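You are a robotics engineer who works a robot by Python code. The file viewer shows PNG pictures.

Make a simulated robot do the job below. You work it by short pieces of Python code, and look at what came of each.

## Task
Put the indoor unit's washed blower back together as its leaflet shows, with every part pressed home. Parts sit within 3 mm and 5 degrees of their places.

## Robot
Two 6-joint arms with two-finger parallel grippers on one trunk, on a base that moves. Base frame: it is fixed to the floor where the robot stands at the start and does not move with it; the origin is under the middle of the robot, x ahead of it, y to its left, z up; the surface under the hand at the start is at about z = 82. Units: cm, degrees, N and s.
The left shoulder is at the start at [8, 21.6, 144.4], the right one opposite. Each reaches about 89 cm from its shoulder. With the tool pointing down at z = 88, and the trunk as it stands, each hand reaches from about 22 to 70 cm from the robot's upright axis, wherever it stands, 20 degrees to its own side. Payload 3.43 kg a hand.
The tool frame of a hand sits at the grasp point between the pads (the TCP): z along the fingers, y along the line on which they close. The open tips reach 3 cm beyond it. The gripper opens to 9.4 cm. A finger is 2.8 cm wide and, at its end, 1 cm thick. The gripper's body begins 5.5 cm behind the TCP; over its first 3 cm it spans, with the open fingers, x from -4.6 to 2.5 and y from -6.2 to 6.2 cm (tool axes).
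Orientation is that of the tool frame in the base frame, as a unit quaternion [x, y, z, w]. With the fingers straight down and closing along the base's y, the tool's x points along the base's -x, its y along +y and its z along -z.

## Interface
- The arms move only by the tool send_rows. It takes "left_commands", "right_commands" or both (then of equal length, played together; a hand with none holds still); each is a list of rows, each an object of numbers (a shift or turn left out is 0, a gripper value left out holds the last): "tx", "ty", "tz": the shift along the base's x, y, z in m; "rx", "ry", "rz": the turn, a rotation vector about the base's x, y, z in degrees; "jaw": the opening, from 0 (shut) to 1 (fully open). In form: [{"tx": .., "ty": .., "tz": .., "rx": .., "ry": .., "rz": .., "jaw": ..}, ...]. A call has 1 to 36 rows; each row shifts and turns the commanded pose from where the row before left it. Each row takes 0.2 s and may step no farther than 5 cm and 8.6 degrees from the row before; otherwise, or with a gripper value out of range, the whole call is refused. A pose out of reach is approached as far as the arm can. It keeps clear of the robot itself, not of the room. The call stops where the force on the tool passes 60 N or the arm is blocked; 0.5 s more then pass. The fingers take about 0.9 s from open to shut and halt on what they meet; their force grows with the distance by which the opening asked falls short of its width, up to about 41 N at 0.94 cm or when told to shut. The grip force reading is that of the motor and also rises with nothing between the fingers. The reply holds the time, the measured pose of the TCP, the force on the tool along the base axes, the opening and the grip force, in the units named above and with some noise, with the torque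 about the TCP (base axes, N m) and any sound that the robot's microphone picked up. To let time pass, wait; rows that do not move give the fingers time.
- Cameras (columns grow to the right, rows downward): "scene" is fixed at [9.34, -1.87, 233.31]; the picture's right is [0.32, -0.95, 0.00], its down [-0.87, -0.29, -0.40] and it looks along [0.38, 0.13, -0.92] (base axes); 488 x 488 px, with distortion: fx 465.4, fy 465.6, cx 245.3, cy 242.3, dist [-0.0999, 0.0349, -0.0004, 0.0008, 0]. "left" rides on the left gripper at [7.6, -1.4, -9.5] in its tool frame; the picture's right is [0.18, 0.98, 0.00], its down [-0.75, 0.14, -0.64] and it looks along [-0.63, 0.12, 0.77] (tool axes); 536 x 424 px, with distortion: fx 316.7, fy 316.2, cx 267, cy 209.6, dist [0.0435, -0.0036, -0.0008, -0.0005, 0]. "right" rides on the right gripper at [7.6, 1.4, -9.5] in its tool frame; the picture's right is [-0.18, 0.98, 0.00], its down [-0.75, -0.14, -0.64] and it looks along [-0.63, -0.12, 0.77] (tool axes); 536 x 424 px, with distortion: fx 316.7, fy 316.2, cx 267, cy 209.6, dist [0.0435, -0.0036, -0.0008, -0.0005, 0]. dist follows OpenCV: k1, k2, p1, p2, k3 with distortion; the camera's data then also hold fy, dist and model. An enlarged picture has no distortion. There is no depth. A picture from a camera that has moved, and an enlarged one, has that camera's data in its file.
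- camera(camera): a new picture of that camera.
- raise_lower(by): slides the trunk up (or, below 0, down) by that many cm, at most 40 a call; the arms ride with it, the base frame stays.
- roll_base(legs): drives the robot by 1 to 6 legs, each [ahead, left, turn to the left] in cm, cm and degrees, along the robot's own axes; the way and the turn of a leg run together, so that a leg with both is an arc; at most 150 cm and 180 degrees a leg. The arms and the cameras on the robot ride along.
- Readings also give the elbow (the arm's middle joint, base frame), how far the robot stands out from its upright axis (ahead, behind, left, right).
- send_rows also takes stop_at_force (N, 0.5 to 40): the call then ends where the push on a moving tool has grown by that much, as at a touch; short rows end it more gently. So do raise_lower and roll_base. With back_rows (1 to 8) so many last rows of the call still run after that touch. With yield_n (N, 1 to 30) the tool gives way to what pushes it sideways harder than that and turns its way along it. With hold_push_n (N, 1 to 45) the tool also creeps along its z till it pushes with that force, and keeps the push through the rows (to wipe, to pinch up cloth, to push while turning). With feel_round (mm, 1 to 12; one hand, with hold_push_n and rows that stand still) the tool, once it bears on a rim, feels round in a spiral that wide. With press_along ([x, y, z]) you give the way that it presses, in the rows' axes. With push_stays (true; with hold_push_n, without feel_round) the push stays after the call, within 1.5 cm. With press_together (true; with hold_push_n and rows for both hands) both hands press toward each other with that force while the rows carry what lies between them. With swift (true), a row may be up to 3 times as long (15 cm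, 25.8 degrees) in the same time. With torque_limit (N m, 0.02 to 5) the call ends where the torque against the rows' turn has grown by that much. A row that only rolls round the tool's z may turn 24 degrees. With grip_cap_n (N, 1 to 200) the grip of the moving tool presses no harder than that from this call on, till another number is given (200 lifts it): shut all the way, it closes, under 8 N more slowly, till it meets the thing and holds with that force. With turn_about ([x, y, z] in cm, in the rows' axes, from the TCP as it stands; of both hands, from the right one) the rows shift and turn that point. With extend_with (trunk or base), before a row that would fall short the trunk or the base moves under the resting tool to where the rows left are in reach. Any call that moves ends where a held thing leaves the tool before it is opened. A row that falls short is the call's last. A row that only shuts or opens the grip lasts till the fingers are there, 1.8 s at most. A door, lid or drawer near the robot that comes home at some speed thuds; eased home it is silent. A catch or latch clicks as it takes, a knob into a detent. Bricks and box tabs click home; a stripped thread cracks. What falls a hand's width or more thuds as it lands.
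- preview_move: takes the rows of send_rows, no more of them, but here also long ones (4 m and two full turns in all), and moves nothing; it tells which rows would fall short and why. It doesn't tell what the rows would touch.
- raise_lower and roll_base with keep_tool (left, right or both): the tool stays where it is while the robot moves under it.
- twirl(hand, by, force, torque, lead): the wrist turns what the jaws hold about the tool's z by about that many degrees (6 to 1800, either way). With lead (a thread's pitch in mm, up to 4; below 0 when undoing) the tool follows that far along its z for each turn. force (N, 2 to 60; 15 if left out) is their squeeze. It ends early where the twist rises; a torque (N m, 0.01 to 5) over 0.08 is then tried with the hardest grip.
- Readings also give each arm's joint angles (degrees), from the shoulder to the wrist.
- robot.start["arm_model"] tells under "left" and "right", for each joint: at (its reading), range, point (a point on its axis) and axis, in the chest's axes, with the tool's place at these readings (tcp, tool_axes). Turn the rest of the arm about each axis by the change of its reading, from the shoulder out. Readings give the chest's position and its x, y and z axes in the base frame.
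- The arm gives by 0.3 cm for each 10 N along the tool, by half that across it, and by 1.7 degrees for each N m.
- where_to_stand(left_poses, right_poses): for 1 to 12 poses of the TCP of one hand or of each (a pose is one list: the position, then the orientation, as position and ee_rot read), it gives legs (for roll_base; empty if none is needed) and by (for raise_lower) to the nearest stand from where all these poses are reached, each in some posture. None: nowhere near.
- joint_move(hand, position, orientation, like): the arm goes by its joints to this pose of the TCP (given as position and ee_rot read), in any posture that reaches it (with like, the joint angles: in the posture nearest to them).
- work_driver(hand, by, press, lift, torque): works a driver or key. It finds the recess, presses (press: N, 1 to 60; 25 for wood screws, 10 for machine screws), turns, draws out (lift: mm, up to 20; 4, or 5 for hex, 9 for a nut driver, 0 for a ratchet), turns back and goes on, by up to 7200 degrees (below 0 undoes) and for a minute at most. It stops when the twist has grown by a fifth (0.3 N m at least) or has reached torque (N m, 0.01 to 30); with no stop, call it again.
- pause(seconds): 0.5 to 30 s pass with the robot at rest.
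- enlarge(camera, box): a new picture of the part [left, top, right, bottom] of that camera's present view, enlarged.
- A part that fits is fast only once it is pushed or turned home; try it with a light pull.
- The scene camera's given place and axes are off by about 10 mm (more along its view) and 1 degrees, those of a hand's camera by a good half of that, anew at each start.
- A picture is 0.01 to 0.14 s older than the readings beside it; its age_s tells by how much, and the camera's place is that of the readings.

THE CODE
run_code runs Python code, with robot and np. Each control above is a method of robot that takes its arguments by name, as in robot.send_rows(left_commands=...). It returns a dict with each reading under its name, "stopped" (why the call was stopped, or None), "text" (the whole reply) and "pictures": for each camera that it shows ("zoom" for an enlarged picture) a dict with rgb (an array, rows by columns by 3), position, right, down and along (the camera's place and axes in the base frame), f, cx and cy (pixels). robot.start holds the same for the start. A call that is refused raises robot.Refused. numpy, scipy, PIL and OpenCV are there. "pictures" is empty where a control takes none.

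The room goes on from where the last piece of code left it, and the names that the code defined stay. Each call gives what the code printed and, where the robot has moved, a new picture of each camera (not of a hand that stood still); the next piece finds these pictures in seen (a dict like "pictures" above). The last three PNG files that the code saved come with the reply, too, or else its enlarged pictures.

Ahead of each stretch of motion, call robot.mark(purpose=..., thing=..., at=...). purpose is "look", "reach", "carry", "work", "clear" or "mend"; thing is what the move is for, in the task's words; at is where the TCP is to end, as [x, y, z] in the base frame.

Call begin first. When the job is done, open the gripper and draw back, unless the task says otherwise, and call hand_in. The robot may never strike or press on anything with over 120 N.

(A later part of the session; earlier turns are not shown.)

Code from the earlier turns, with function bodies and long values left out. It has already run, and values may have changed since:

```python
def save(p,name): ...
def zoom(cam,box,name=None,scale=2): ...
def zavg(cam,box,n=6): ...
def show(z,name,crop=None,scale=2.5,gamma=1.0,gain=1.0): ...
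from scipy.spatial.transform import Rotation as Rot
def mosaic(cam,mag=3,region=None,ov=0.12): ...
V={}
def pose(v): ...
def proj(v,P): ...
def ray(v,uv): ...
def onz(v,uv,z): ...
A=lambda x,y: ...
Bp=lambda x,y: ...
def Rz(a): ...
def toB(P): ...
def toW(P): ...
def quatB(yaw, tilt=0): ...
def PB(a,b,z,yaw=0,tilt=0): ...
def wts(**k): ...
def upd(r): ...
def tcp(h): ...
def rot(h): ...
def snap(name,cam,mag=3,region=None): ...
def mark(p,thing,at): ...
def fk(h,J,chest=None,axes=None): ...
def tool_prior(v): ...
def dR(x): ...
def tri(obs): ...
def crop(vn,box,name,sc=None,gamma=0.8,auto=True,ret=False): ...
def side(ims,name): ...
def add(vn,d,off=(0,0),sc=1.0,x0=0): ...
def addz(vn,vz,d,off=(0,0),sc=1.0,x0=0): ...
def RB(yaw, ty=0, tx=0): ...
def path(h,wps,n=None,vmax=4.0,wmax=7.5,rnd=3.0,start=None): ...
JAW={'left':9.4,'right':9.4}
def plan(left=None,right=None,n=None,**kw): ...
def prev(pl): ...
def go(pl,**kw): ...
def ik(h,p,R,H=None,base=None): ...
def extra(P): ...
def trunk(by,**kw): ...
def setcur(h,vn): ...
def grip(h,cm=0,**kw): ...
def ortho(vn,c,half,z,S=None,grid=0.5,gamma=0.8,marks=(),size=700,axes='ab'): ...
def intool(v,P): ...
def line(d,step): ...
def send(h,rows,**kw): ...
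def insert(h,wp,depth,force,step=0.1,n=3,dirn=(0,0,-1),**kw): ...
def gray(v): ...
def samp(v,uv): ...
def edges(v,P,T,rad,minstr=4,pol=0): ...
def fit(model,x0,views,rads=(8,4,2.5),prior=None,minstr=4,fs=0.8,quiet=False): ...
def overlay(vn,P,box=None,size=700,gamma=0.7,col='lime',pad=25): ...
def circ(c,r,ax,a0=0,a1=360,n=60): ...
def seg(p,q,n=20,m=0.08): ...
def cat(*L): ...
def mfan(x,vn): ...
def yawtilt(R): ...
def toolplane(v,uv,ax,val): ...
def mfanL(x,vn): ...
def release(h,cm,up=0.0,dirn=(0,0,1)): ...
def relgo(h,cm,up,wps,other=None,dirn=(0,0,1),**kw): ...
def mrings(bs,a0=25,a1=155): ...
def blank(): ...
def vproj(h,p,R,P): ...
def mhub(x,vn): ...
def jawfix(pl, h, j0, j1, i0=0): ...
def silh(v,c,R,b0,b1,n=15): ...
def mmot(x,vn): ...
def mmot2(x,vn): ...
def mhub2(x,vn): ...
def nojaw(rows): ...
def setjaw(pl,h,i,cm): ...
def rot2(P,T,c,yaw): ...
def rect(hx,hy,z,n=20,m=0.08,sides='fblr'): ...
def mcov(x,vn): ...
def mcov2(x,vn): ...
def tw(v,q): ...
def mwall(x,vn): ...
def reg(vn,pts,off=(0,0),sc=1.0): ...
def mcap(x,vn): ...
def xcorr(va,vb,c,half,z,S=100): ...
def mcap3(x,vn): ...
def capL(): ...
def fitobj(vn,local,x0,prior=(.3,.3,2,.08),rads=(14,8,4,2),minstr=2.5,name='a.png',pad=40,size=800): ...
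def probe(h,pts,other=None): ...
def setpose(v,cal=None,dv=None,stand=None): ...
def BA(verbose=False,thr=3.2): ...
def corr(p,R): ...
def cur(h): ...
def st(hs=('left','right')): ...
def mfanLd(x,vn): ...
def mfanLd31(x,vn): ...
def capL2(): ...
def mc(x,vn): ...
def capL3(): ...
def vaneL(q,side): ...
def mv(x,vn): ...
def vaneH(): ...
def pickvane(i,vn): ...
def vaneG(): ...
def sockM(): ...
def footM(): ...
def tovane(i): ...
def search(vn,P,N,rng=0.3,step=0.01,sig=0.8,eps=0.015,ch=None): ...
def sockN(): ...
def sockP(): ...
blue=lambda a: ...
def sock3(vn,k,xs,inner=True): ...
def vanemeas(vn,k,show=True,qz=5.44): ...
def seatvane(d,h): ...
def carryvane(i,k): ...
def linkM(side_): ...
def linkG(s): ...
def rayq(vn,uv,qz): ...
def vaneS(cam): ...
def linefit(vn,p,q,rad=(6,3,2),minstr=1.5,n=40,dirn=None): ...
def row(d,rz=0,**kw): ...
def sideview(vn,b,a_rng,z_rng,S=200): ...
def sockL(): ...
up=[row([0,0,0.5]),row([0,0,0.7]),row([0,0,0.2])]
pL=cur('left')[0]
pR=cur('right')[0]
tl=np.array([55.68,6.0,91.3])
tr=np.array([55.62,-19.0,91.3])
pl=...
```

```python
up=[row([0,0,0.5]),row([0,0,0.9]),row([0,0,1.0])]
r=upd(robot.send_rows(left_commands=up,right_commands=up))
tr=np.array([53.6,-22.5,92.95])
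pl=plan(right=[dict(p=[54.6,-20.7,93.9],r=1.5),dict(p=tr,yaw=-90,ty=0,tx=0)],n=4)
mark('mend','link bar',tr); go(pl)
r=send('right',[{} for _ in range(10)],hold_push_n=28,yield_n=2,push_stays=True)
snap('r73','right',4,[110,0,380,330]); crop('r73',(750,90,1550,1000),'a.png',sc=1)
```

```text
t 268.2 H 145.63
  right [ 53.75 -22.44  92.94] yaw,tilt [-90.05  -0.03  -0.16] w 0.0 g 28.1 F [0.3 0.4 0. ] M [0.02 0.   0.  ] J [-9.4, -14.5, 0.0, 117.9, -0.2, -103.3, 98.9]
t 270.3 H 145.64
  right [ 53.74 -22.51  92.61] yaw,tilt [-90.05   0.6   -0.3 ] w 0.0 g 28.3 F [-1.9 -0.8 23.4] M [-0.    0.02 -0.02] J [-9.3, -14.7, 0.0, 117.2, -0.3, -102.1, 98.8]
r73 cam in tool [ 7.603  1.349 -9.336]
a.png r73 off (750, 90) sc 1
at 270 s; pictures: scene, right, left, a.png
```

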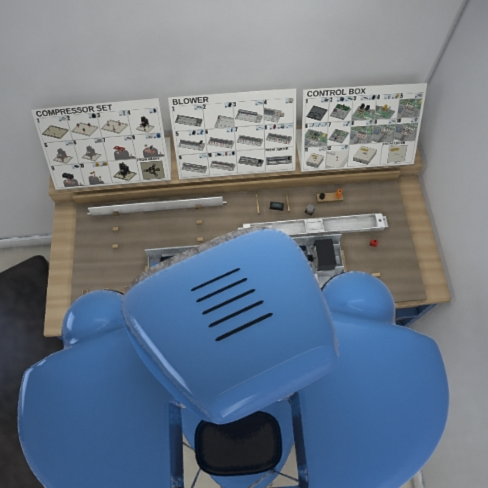

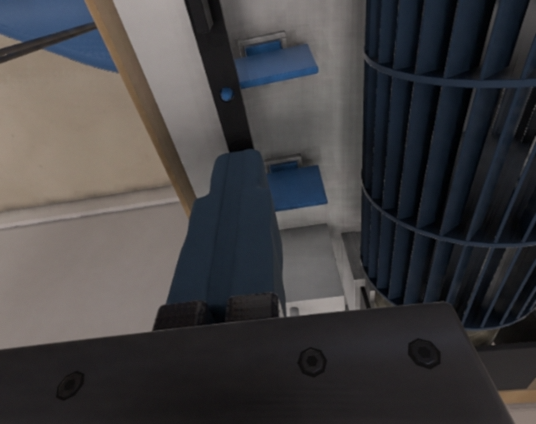

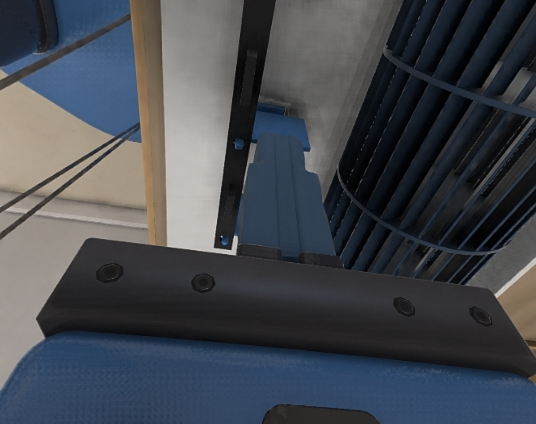

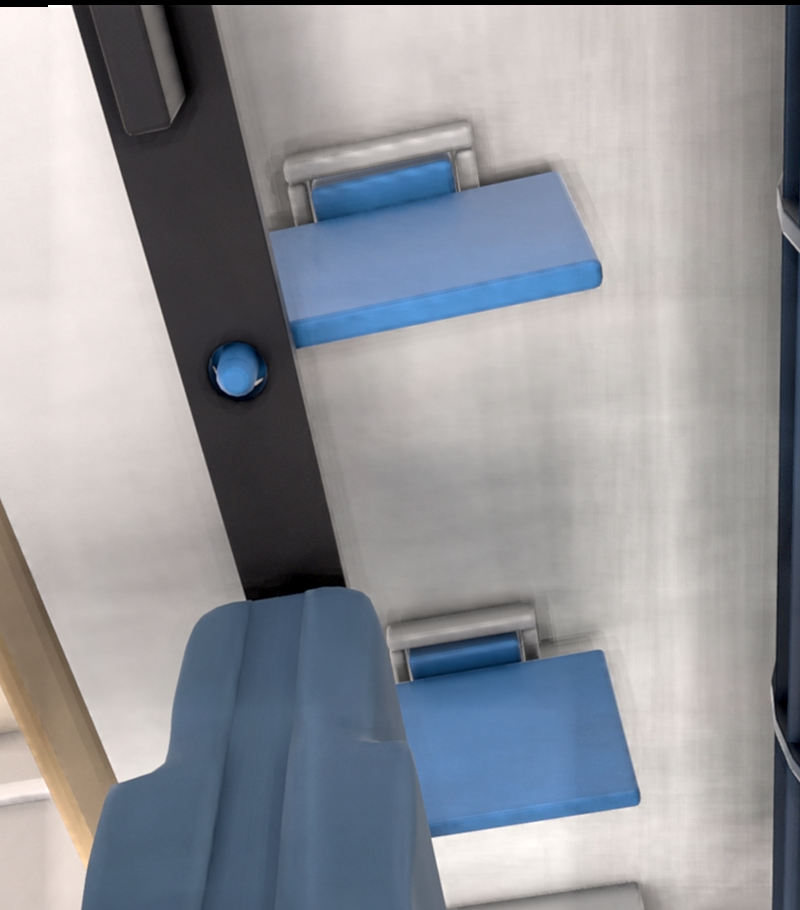

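```python
for vn in V:
    v=V[vn]
    if v['cam']!='scene' and vn[0]=='r' and int(''.join(c for c in vn if c.isdigit()))<35:
        setpose(v); print(vn,toB(v['Tp']).round(1),np.array(yawtilt(Rot.from_matrix(v['TR']))).round(0),end=' | ')
side([ortho(vn,(53.5,-36),(6,8),83.9,S=55) for vn in ('r0','r17')],'a.png')
side([crop('r34',(880,350,1120,580),None,3,ret=True),crop('r60',(1250,700,1560,1000),None,2.4,ret=True)],'b.png')
```

```text
r0 [ 53.  -30.4 106. ] [-24.  -0.  -0.] | r1 [ 80.8 -15.6 105.8] [-1. -0. -0.] | r1z [ 80.8 -15.6 105.8] [-0. -0. -0.] | r2 [ 81.6 -56.9 111.1] [-1.  0.  0.] | r3 [ 81.7 -56.8  99.2] [-1.  0. -0.] | r15 [ 67.9 -42.8  98.4] [-0.  0. -0.] | r16 [ 67.8 -42.8  98.4] [-0.  0. -0.] | r17 [ 54.8 -54.8  95. ] [-0.  0. -0.] | r18 [ 54.5 -54.5  91.4] [-0.  0. -0.] | r19 [ 63.6 -38.2  94.8] [-0. -0. -0.] | r20 [ 63.7 -38.4  93.4] [-0. -0. -0.] | r21 [ 63.9 -36.   93.4] [-0. -1. -1.] | r22 [ 87.4 -54.6 105.3] [-80.  -1.   0.] | r23 [ 87.4 -54.6  91.9] [-80.  -1.   0.] | r24 [ 87.4 -54.7  88.9] [-80.  -0.  -0.] | r25 [ 63.6 -37.   95.7] [-0.  0.  0.] | r26 [ 63.8 -36.5  94.8] [-0. -0.  0.] | r27 [ 63.7 -36.6  93.9] [ 0.  0. -0.] | r28 [ 63.8 -36.6  93.8] [ 0.  0. -0.] | r29 [ 55.  -66.4  90.5] [-70.  -0.   0.] | r30 [ 54.9 -66.5  87.1] [-70.   0.  -0.] | r31 [63.8 20.2 98.3] [-90.   0.  -0.] | r32 [63.8 18.9 92.5] [-90.   0.   0.] | r33 [63.8 19.5 91.1] [-90.   0.  -1.] | r34 [ 65.5 -52.6  96.6] [-90.  -0.  -0.] |
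at 270 s; pictures: a.png, b.png
```

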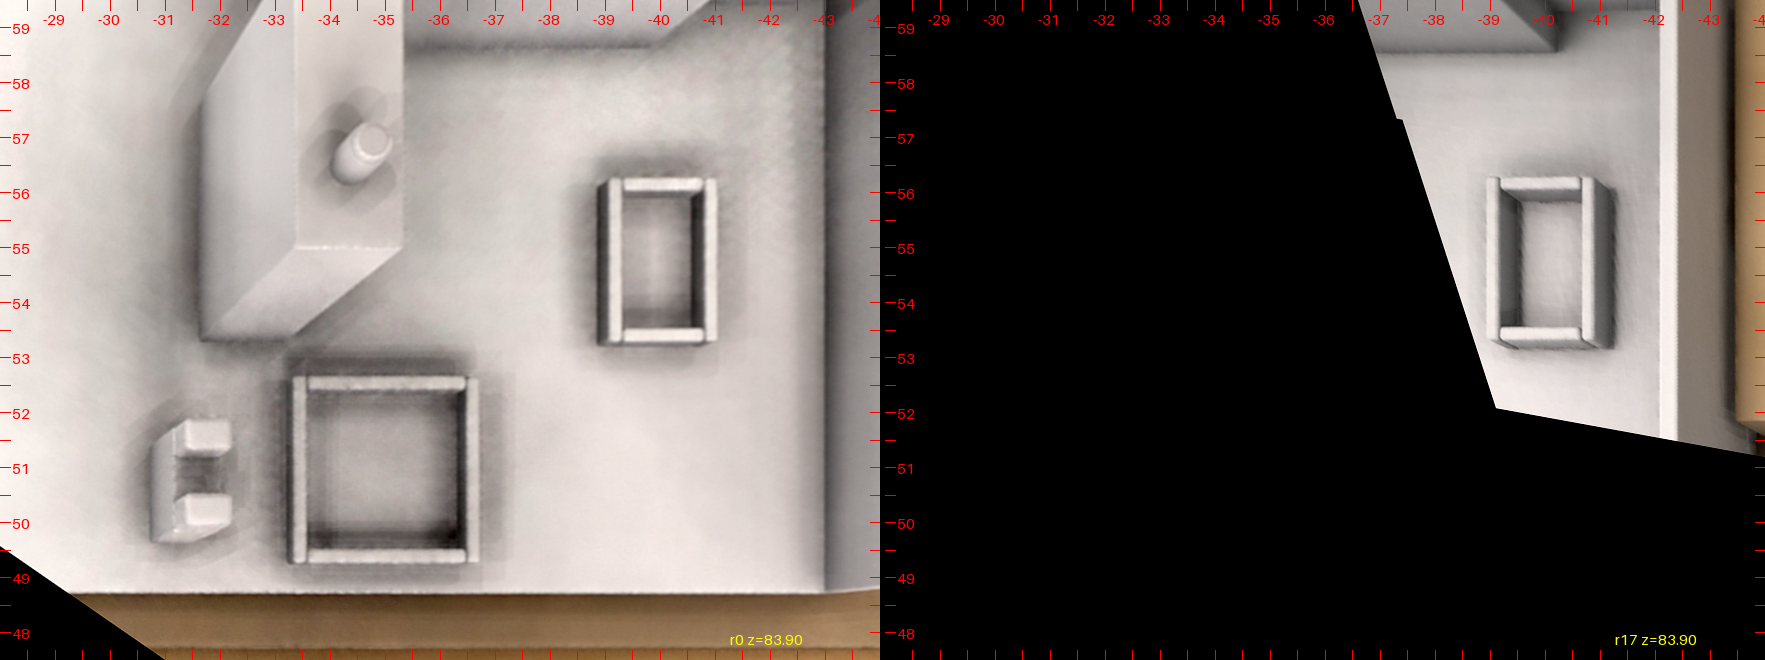

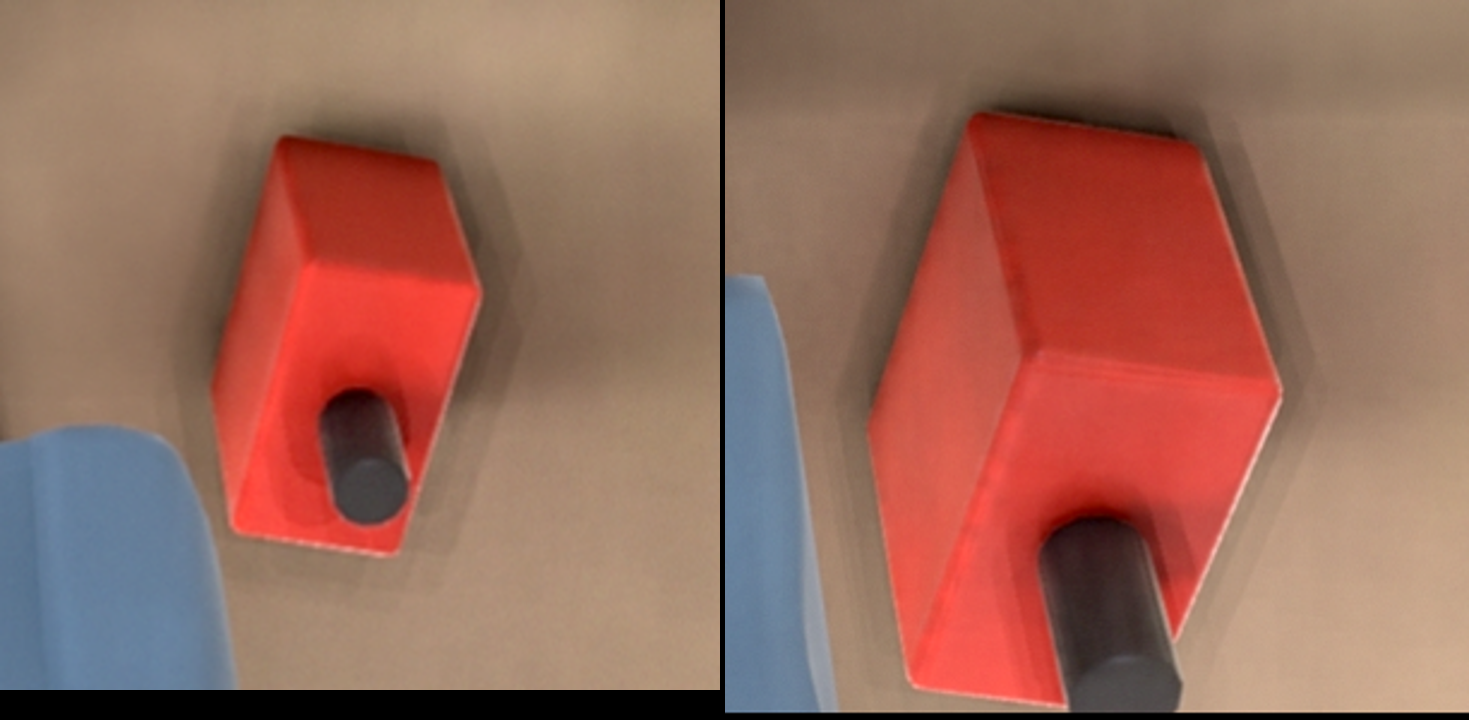

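```python
def boxE(hx,hy,z0,z1,cam,n=14):
    """visible outline and top edges of a box, for a camera at local position cam"""
    E=[rect(hx,hy,z1,n)]
    sx=np.sign(cam[0]) if abs(cam[0])>hx else 0; sy=np.sign(cam[1]) if abs(cam[1])>hy else 0
    if sx: E.append(seg([sx*hx,-hy,z0],[sx*hx,hy,z0],n))
    if sy: E.append(seg([-hx,sy*hy,z0],[hx,sy*hy,z0],n))
    for cx in (-1,1):
        for cy in (-1,1):
            if (cx==sx)!=(cy==sy): E.append(seg([cx*hx,cy*hy,z0],[cx*hx,cy*hy,z1],n))
    return cat(*E)
def campos(vn,x):
    v=V[vn]; setpose(v); c=toB(v['p'])-[x[0],x[1],0]; t=np.radians(x[2]); return np.array([c[0]*np.cos(t)+c[1]*np.sin(t),-c[0]*np.sin(t)+c[1]*np.cos(t),c[2]])
def swm(x,vn):
    E=cat(boxE(x[3],x[4],83.1,x[5],campos(vn,x0)),circ([x[7],0,x[6]],0.25,'z',n=20)); return rot2(*E,x[:2],x[2])
x0=[69.2,-55.9,-110,1.2,0.65,85.5,86.5,0]
for vn in ('r34','r60','r61'):
    x=fit(swm,x0,[vn],(14,8,4,2),prior=(1,1,10,.3,.3,.5,.5,.3),minstr=1.5)
x=fit(swm,x,['r34','r60','r61'],(8,4,2),prior=(1,1,10,.3,.3,.5,.5,.3),minstr=1.5); SW=x
side([overlay(vn,swm(x,vn)[0],size=500) for vn in ('r34','r60','r61')],'a.png')
side([ortho(vn,(86,-34),(6,16),84.5,S=30) for vn in ('r1',)]+[ortho('r22',(86,-40),(6,10),84.5,S=30)],'b.png')
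crop('r1',(60,60,1660,1060),'c.png',sc=1)
```

```text
fit [  69.153  -55.966 -109.957    1.177    0.685   85.363   86.655   -0.02 ] n {'r34': 128} med 0.14
fit [  69.195  -55.951 -109.572    1.185    0.681   85.358   86.62    -0.087] n {'r60': 115} med 0.18
fit [  69.167  -56.003 -110.228    1.191    0.676   85.5     86.5      0.   ] n {'r61': 41} med 0.09
fit [  69.178  -55.974 -110.016    1.173    0.681   85.371   86.556   -0.026] n {'r34': 121, 'r60': 96, 'r61': 49} med 0.56
c.png r1 off (60, 60) sc 1
at 270 s; pictures: a.png, b.png, c.png
```

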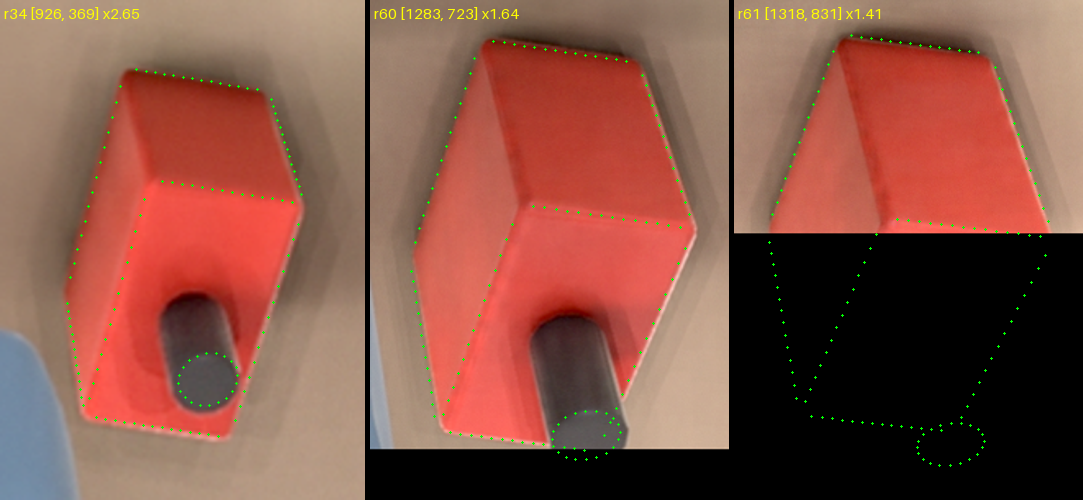

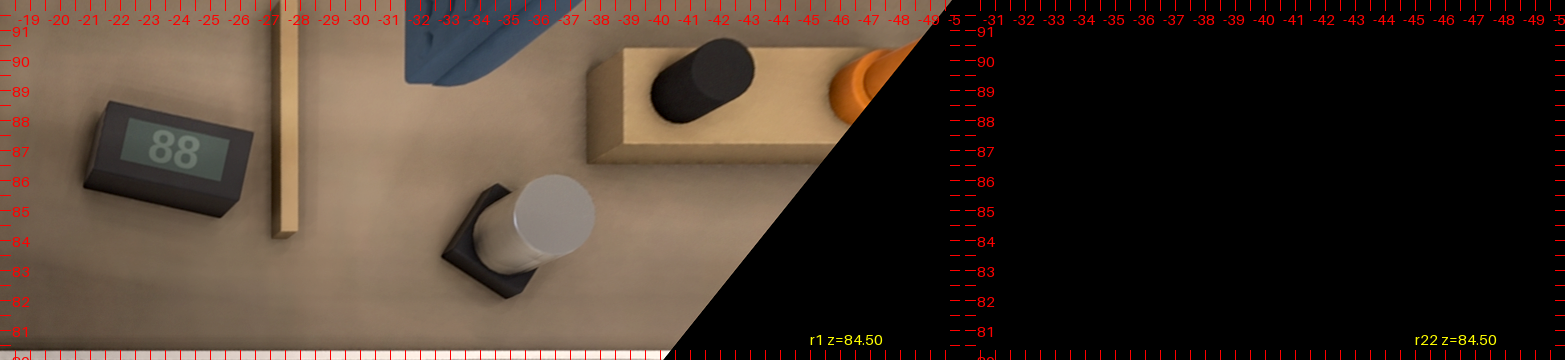

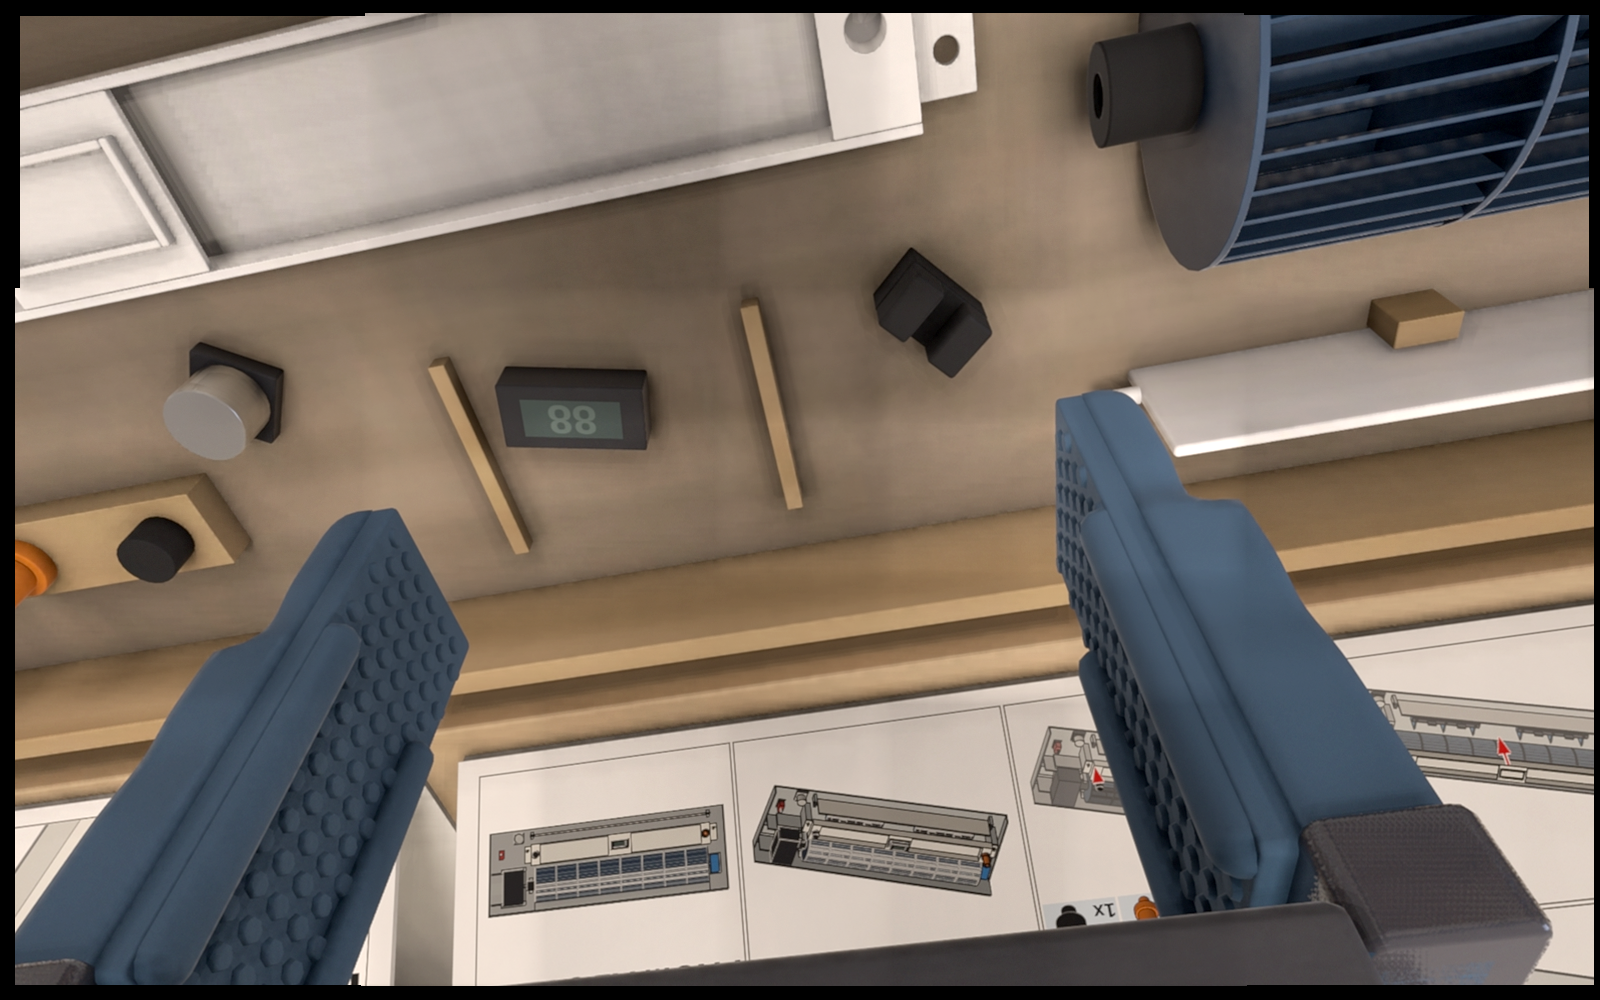

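```python
mark('clear','link bar',cur('right')[0]+[0,0,1])
r=send('right',[row([0,0,0.7]),row([0,0,1.3])])
pL=cur('left')[0]; pR=cur('right')[0]
u=np.array([np.cos(np.radians(-110)),np.sin(np.radians(-110))])
gs=SW[:2]-0.4*u
pl=plan(left=[dict(p=[pL[0],pL[1],97.8],r=2),dict(p=[72,13,100],r=6),dict(p=[89.8,19.6,102],yaw=-90,ty=0,tx=0)],
        right=[dict(p=[pR[0],pR[1]-1,97.3],r=2.5),dict(p=[59,-46,98],r=6),dict(p=[gs[0],gs[1],96],r=3.5,yaw=-110),dict(p=[gs[0],gs[1],91.0],ty=0,tx=0)],vmax=4.0)
setjaw(pl,'right',4,2.6); setjaw(pl,'left',4,2.0)
r=prev(pl)
if 'short' not in r['text']:
    mark('reach','switch',[gs[0],gs[1],87.6]); go(pl)
    snap('l72','left',3); snap('r74','right',4,[160,40,340,240])
    crop('l72',(60,60,1660,900),'b.png',sc=1)
    def swM(vn,x):
        return cat(boxE(1.177,0.683,-2.27,0,campos(vn,x)),circ([0,0,1.2],0.25,'z',n=20))
    xs,qs=fitobj('r74',swM('r74',SW),[SW[0],SW[1],-110,85.37],prior=(.3,.3,1,.1),rads=(10,5,3,2),minstr=1.5,name='a.png',size=500,pad=60)
```

```text
t 271.8 H 145.79
  right [ 53.62 -22.68  93.5 ] yaw,tilt [-90.12  -0.07  -0.32] w 0.0 g 28.6 F [ 0.5 -0.4  0.7] M [-0.04 -0.   -0.01] J [-9.2, -14.5, 0.0, 119.0, -0.3, -104.5, 98.7]
  >> heard: pop
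preview 16 rows: every row is in reach
t 275.6 H 145.79
  left [ 89.82  19.68 101.89] yaw,tilt [-89.48  -0.19  -0.13] w 1.99 g 0.0 F [-0.2 -0.2  0.3] M [-0.01  0.   -0.02] J [3.3, 49.7, 0.0, 42.0, 0.1, -91.9, -92.4]
  right [ 69.43 -55.47  90.88] yaw,tilt [-109.51   -0.04    0.11] w 2.61 g 0.0 F [-0.3 -0.1 -0.8] M [ 0.01 -0.   -0.01] J [34.3, 25.6, 0.0, 65.2, 0.1, -90.8, 74.8]
l72 cam in tool [ 7.698 -1.355 -9.402]
r74 cam in tool [ 7.641  1.539 -9.381]
b.png l72 off (60, 60) sc 1
fit [  69.132  -55.988 -110.101   85.428] n {'r74': 122} med 0.28
 in tool [-0.596 -0.121  5.433] tool [ 69.453 -55.47   90.86 ] [-109.484   -0.083    0.04 ]
at 276 s; pictures: scene, right, left, b.png, a.png
```

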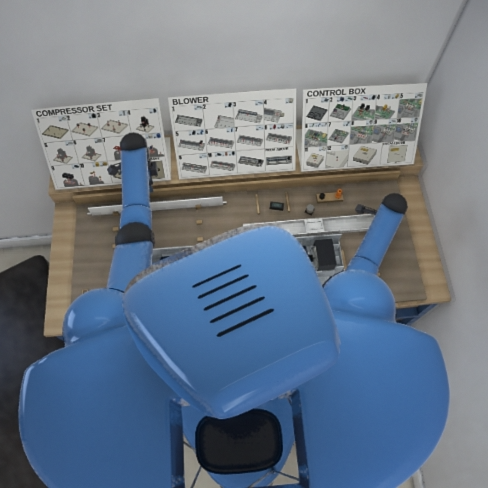

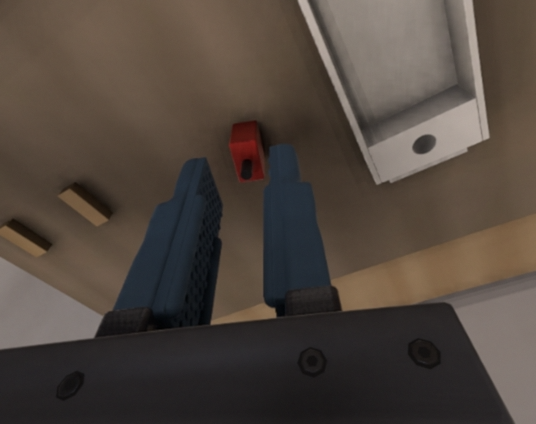

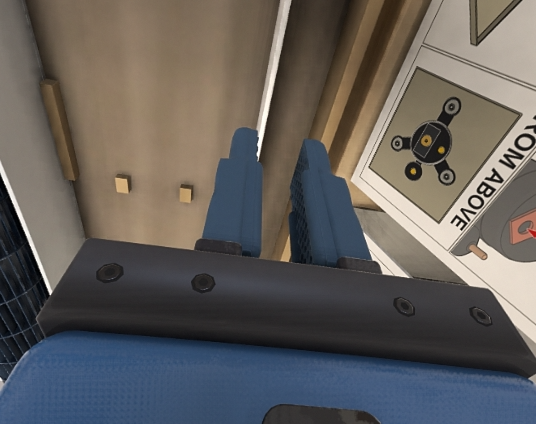

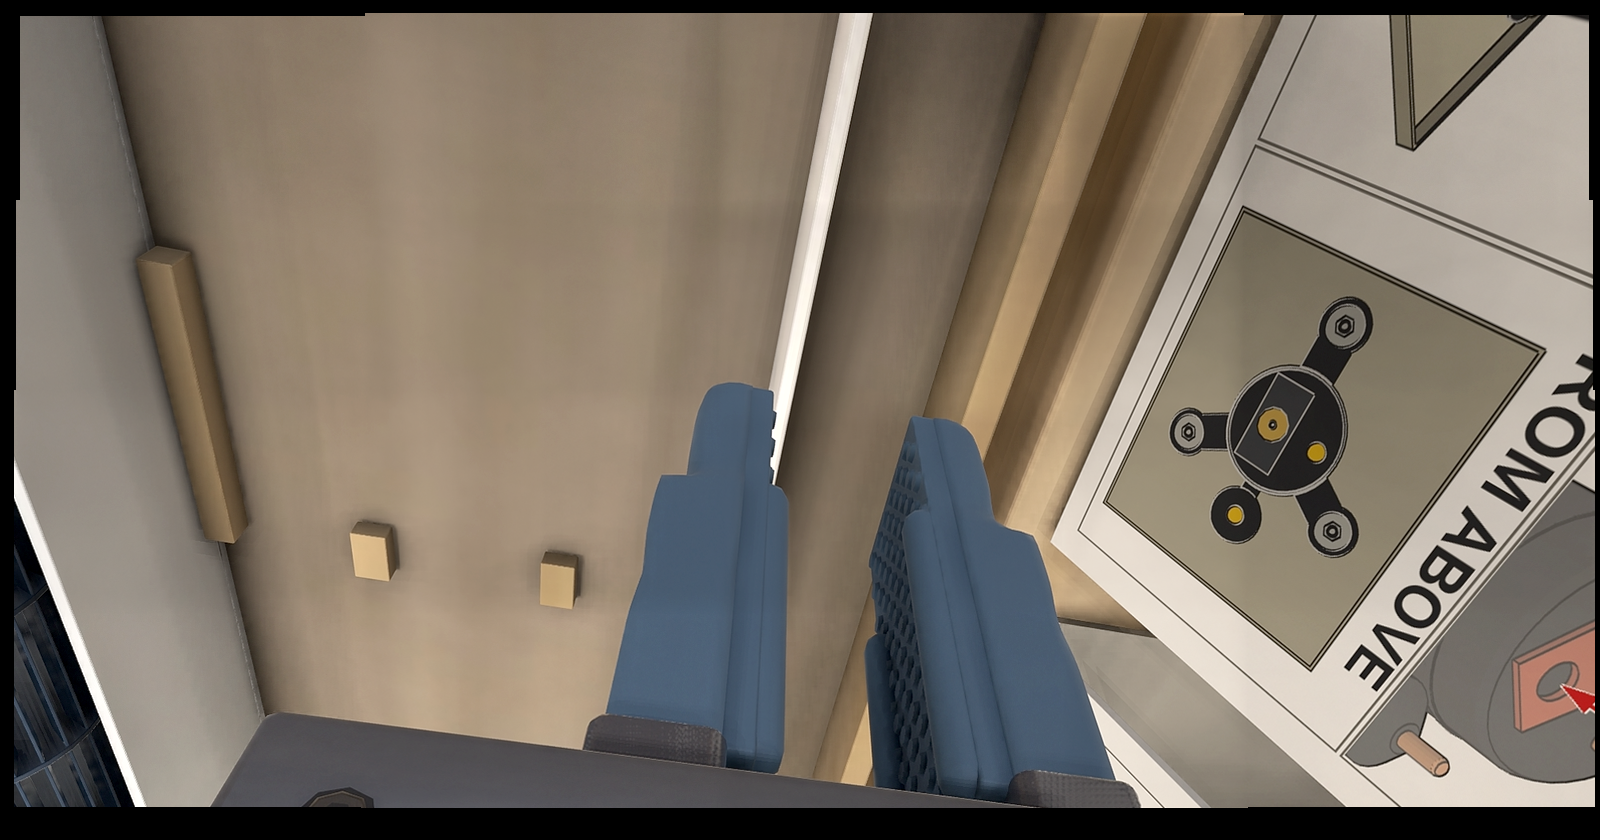

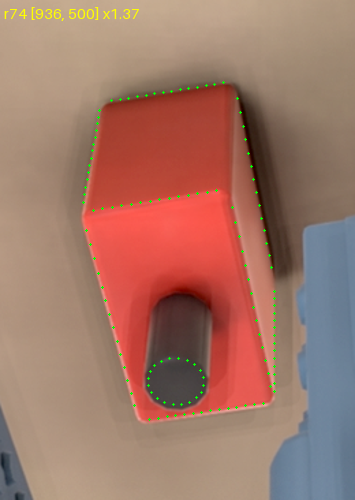

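```python
pR=cur('right')[0]; tr=np.array([55.65,-26.0,91.3])
pl=plan(right=[dict(p=[pR[0],pR[1],96.5],r=3),dict(p=[59,-46,98],r=6),dict(p=[tr[0],tr[1],96.5],r=3,yaw=-90),dict(p=tr,ty=0,tx=0)],vmax=4.2)
setjaw(pl,'right',3,0.0); pl['right'][0].append({})
r=prev(pl)
if 'short' not in r['text']:
    mark('mend','vane',tr); go(pl)
    snap('r75','right',4,[110,0,400,330]); crop('r75',(550,90,1650,1300),'a.png',sc=0.9)
    r=send('right',[{} for _ in range(8)],hold_push_n=17,yield_n=1.5)
```

```text
preview 16 rows: every row is in reach
t 279.0 H 145.79
  right [ 55.6  -25.92  91.47] yaw,tilt [-90.12   0.03   0.16] w 0.0 g 31.9 F [ 0.6 -0.4  0.1] M [ 0.03 -0.01  0.03] J [-1.4, -12.2, 0.0, 113.3, 0.2, -100.9, 91.1]
r75 cam in tool [ 7.434  1.402 -9.509]
a.png r75 off (550, 90) sc 0.9
t 280.8 H 145.72
  right [ 55.62 -26.    91.06] yaw,tilt [-90.21   0.54   0.21] w 0.0 g 31.7 F [-0.5 -0.9 14.2] M [-0.03  0.01 -0.02] J [-1.5, -12.2, 0.0, 112.4, 0.1, -99.7, 91.2]
at 281 s; pictures: scene, right, a.png
```

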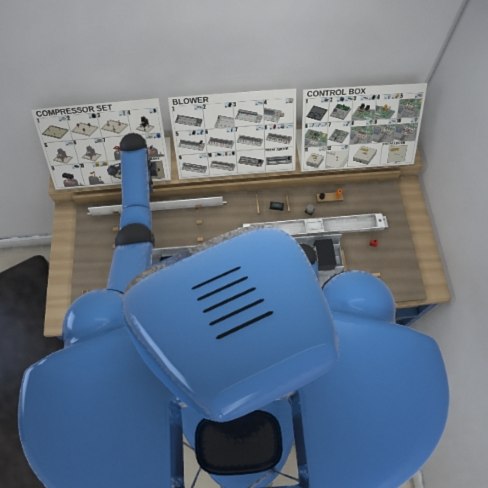

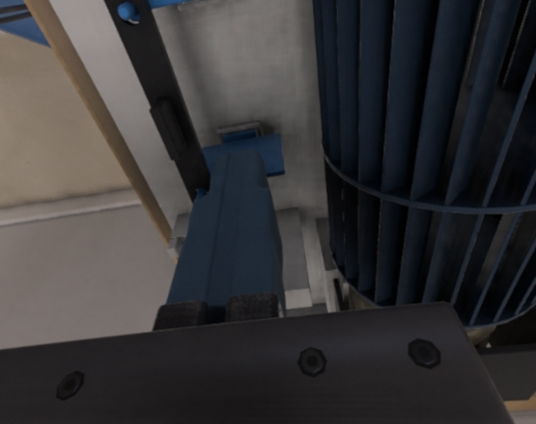

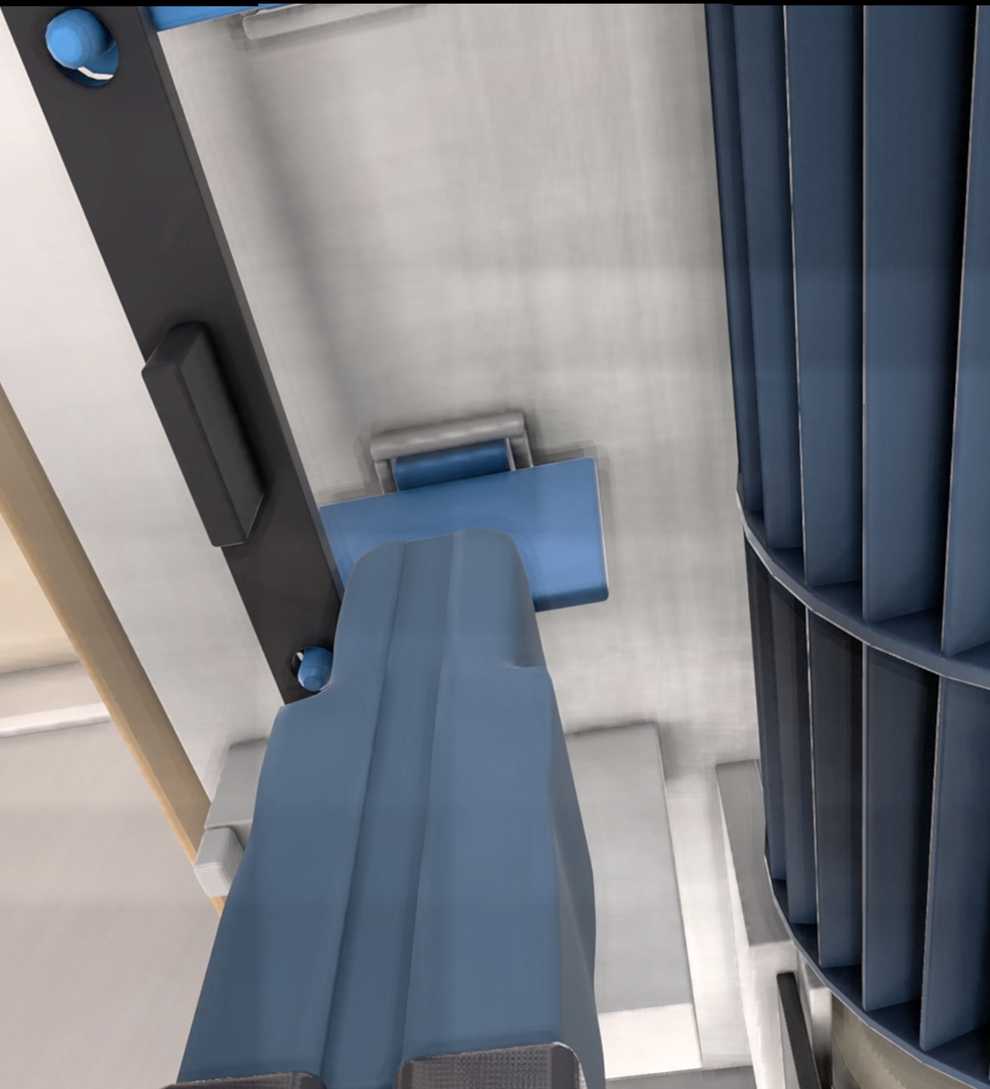

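```python
def unload(h,up=1.5):
    # rise with a slight forward lean, so that the fingertips do not drag as the arm unbends
    return send(h,[row([0.12,0,0.7]),row([0.03,0,0.8])]+([row([0,0,up-1.5])] if up>1.5 else []))
print(cur('right')[0]); r=unload('right',2.6)
tr=np.array([53.65,-22.5,92.95])
pl=plan(right=[dict(p=[54.6,-24.2,93.9],r=1.5),dict(p=tr,yaw=-90,ty=0,tx=0)],n=4)
mark('mend','link bar',tr); go(pl)
r=send('right',[{} for _ in range(9)],hold_push_n=18,yield_n=1.5)
```

```text
[ 55.62  -25.997  91.058]
t 281.9 H 145.77
  right [ 55.78 -25.97  93.08] yaw,tilt [-90.05   0.29   0.19] w 0.0 g 31.7 F [-0.8 -0.2 -0.8] M [0.01 0.   0.03] J [-1.4, -11.8, 0.0, 115.7, 0.2, -103.7, 91.1]
t 283.0 H 145.77
  right [ 53.62 -22.44  92.63] yaw,tilt [-90.21  -0.1   -0.06] w 0.0 g 31.8 F [-0.5  0.   0.1] M [ 0.   -0.01  0.  ] J [-9.2, -14.6, 0.0, 117.7, 0.0, -103.2, 98.9]
t 285.0 H 145.73
  right [ 53.64 -22.55  92.55] yaw,tilt [-90.21   0.25   0.03] w 0.0 g 32.2 F [-1.2 -0.9 16.4] M [-0.05  0.02  0.08] J [-9.1, -14.8, 0.0, 117.4, 0.0, -102.4, 98.7]
  >> heard: snap
at 285 s; pictures: scene, right
```

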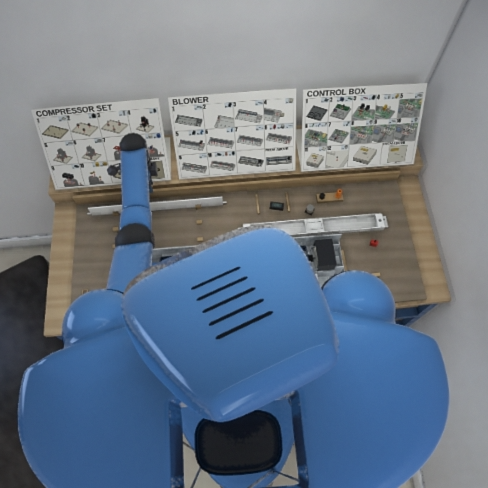

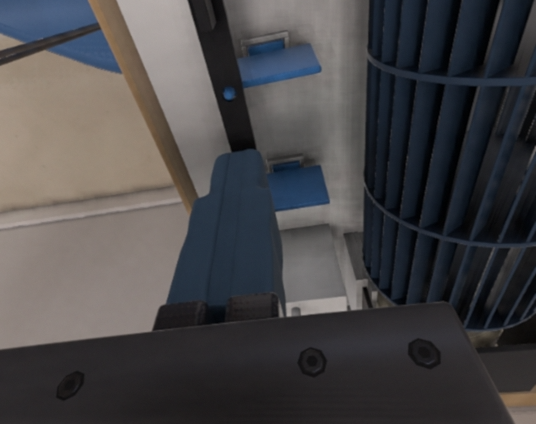

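```python
mark('clear','link bar',cur('right')[0]+[0,0,1]); r=unload('right')
if 'pop' not in r['text']:
    pR=cur('right')[0]
    pl=plan(right=[dict(p=[pR[0],pR[1]-1,97.3],r=2.5),dict(p=[59,-46,98],r=6),dict(p=[gs[0],gs[1],95],r=3.5,yaw=-110),dict(p=[gs[0]-.05,gs[1]-.05,90.2],ty=0,tx=0)],vmax=4.0)
    setjaw(pl,'right',4,2.6); r=prev(pl)
    if 'short' not in r['text']:
        mark('reach','switch',[gs[0],gs[1],87.6]); go(pl)
        snap('r76','right',4,[160,40,340,240])
        xs,qs=fitobj('r76',swM('r76',SW),[SW[0],SW[1],-110,85.37],prior=(.3,.3,1,.1),rads=(10,5,3,2),minstr=1.5,name='a.png',size=500,pad=60)
```

```text
t 285.9 H 145.75
  right [ 53.57 -22.57  93.46] yaw,tilt [-90.21  -0.16   0.03] w 0.0 g 31.6 F [ 0.5 -0.  -0.6] M [ 0.01 -0.   -0.02] J [-8.9, -14.5, 0.0, 118.8, 0.1, -104.4, 98.6]
preview 16 rows: every row is in reach
t 289.9 H 145.74
  right [ 69.3  -55.72  90.24] yaw,tilt [-110.     -0.12   -0.3 ] w 2.6 g 0.1 F [ 1.1  0.3 -0.3] M [0.02 0.01 0.02] J [34.5, 25.6, 0.0, 64.0, -0.4, -89.5, 75.2]
r76 cam in tool [ 7.54   1.311 -9.363]
fit [  69.173  -56.052 -110.243   85.492] n {'r76': 114} med 0.25
 in tool [-0.316  0.017  4.726] tool [ 69.277 -55.722  90.216] [-110.093   -0.132   -0.327]
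at 290 s; pictures: scene, right, a.png
```

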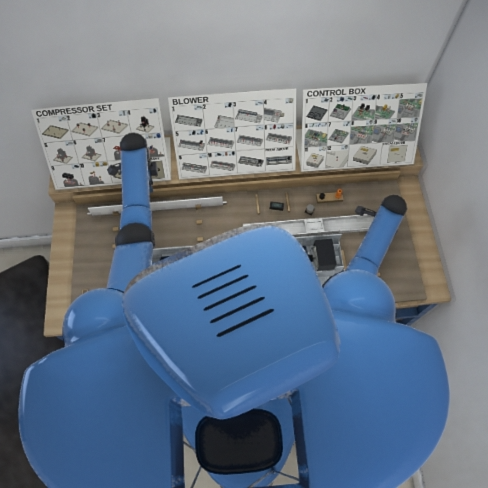

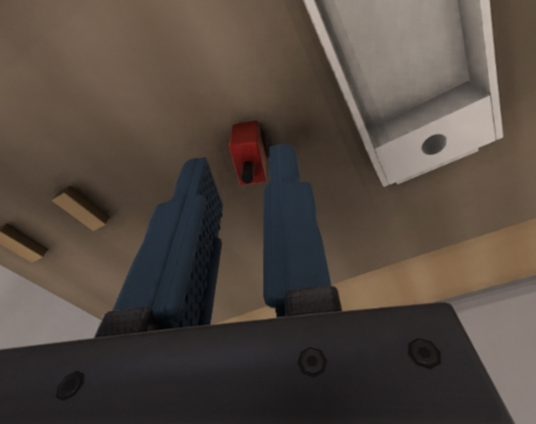

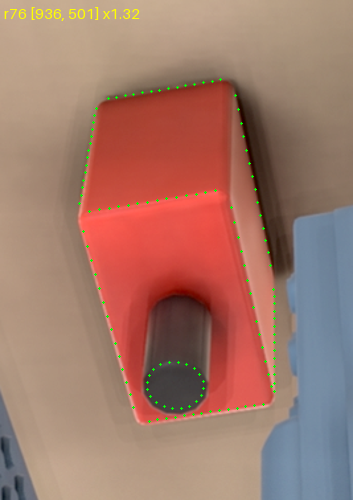

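```python
def sockE(hx,hy,t,z0,z1,cam,n=14):
    return cat(boxE(hx,hy,z0,z1,cam,n),rect(hx-t,hy-t,z1,n))
def sm(x,vn): return rot2(*sockE(x[2],x[3],0.25,83.38,x[4],campos(vn,[x0[0],x0[1],0])),x[:2],0)
x0=[54.75,-40.0,1.5,1.0,84.3]
for vs in (['r17'],['r0'],['r17','r0']): x=fit(sm,x0,vs,(5,3,2),prior=(.5,.5,.2,.2,.4),minstr=1.5)
SS=x; ims=[overlay(vn,sm(x,vn)[0],size=450) for vn in ('r17','r0')]
x0=[50.97,-35.0,1.68,1.68,84.1]
for vs in (['r0'],['r0','l58b']): x=fit(sm,x0,vs,(5,3,2),prior=(.5,.5,.2,.2,.4),minstr=1.5)
ST=x; side(ims+[overlay(vn,sm(x,vn)[0],size=450) for vn in ('r0','l58b')],'a.png')
mark('reach','switch',cur('right')[0]-[0,0,2.5])
r=send('right',[row([0,0,-0.7]),row([0,0,-1.1]),row([0,0,-0.7]),dict(jaw=0.0)]); JAW['right']=0
snap('r77','right',6,[195,110,285,230]); crop('r77',(1300,800,1820,1450),'b.png',sc=1.3)
```

```text
fit [ 54.742 -39.884   1.467   1.101  84.041] n {'r17': 130} med 0.5
fit [ 54.784 -40.07    1.49    0.993  83.867] n {'r0': 146} med 0.31
fit [ 54.754 -40.      1.469   0.983  84.019] n {'r17': 160, 'r0': 144} med 0.69
fit [ 51.031 -35.197   1.721   1.721  83.365] n {'r0': 168} med 0.28
fit [ 50.977 -35.031   1.691   1.701  83.866] n {'r0': 157, 'l58b': 35} med 0.47
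t 291.6 H 145.74
  right [ 69.36 -55.65  87.62] yaw,tilt [-110.     -0.23   -0.34] w 1.29 g 41.2 F [ 0.1 -1.2  0.2] M [-0.01  0.03 -0.01] J [34.4, 26.6, 0.0, 57.9, -0.4, -84.5, 75.2]
r77 cam in tool [ 7.492  1.484 -9.595]
b.png r77 off (1300, 800) sc 1.3
at 292 s; pictures: scene, right, a.png, b.png
```

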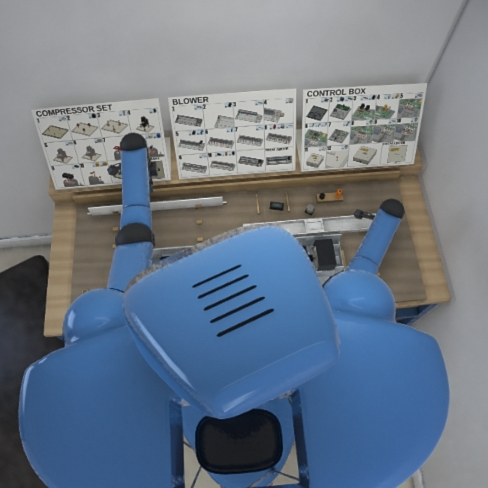

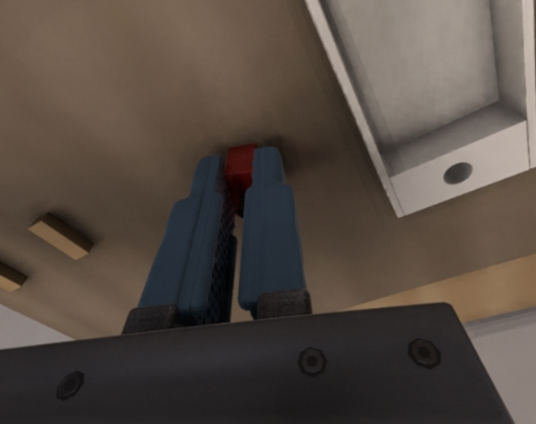

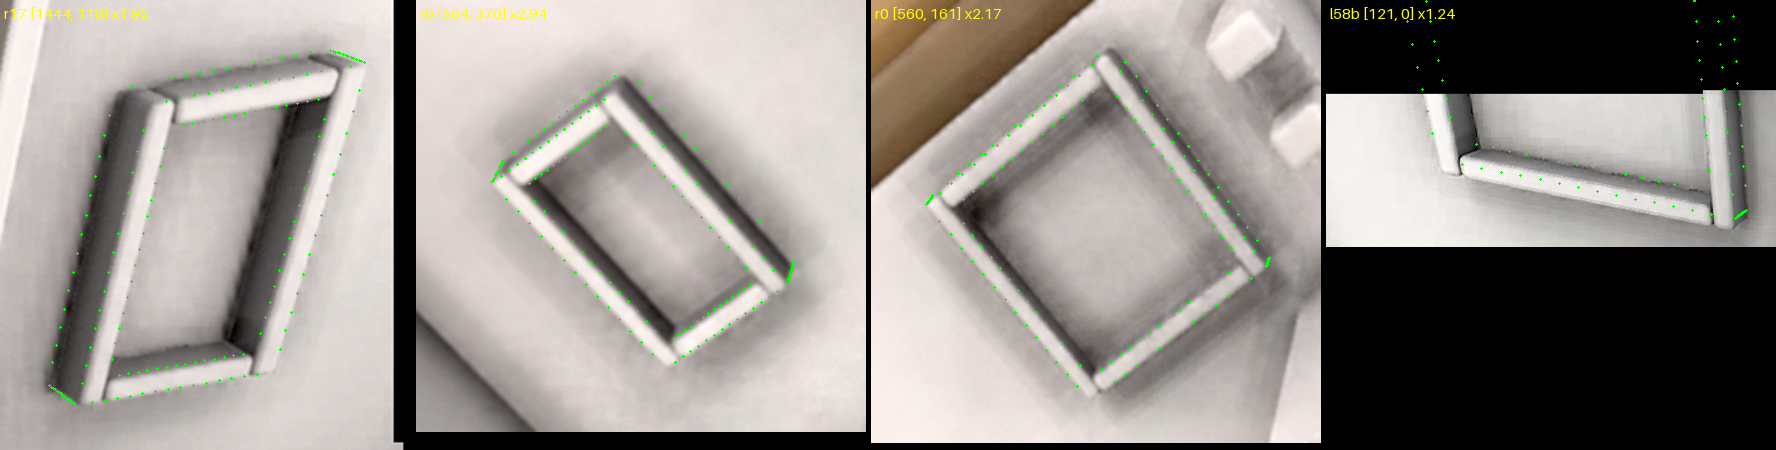

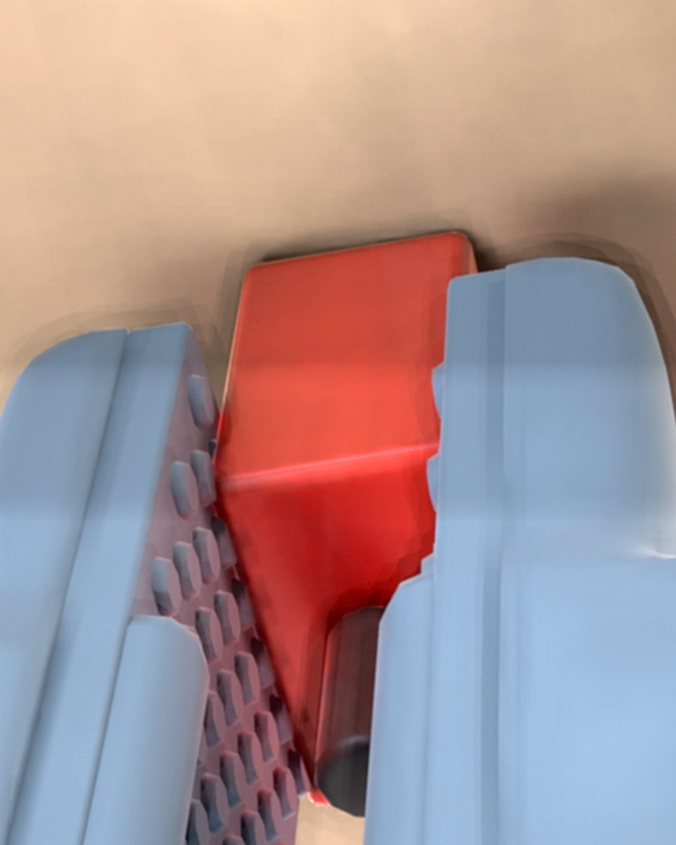

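```python
def swG():
    hx,hy=1.177,0.683
    return cat(seg([-hx,-hy,-2.27],[-hx,hy,-2.27],16),seg([-hx,-hy,-2.2],[-hx,-hy,-0.7],16),seg([-hx,-hy,0],[-hx,0.35,0],12),seg([-hx+.1,hy,-2.27],[-hx+.32,hy,-2.27],5),seg([hx,-hy+.02,0],[hx,-hy+.12,0],3))
xs,qs=fitobj('r77',swG(),[69.2,-56.03,-110,85.42],prior=(.3,.3,.3,.1),rads=(6,3,2),minstr=1.5,name='b.png',size=500,pad=40)
pR=cur('right')[0]; tg=np.array([54.76+qs[0],-40.0-qs[1],84.62+2.27+qs[2]])
pl=plan(right=[dict(p=[pR[0]-.3,pR[1],92.5],r=3,yaw=-100),dict(p=[56.5,-47,93.2],r=5,yaw=-25),dict(p=[tg[0],tg[1],92.5],r=2,yaw=0),dict(p=tg,ty=0,tx=0)],vmax=4.0)
pl['right'][0].append({}); r=prev(pl)
if 'short' not in r['text']:
    mark('carry','switch',tg-[0,0,1.2]); go(pl)
    snap('r78','right',6,[185,100,295,220]); crop('r78',(1250,720,1900,1400),'a.png',sc=1.3)
    ortho('r78',(54.5,-40),(2,1.8),84.15,S=220).save('c.png')
```

```text
fit [  69.245  -55.995 -109.908   85.363] n {'r77': 51} med 0.1
 in tool [-0.32   0.006  2.282] tool [ 69.358 -55.678  87.642] [-110.047   -0.246   -0.354]
preview 21 rows: every row is in reach
t 296.1 H 145.74
  right [ 54.5  -40.06  89.36] yaw,tilt [-0.39 -0.34  0.07] w 1.29 g 41.8 F [-0.4  0.6 -0.2] M [ 0.   -0.02  0.02] J [26.3, -8.7, 0.0, 106.2, -0.1, -97.8, -26.5]
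r78 cam in tool [ 7.62   1.33  -9.384]
a.png r78 off (1250, 720) sc 1.3
at 296 s; pictures: scene, right, b.png, a.png, c.png
```

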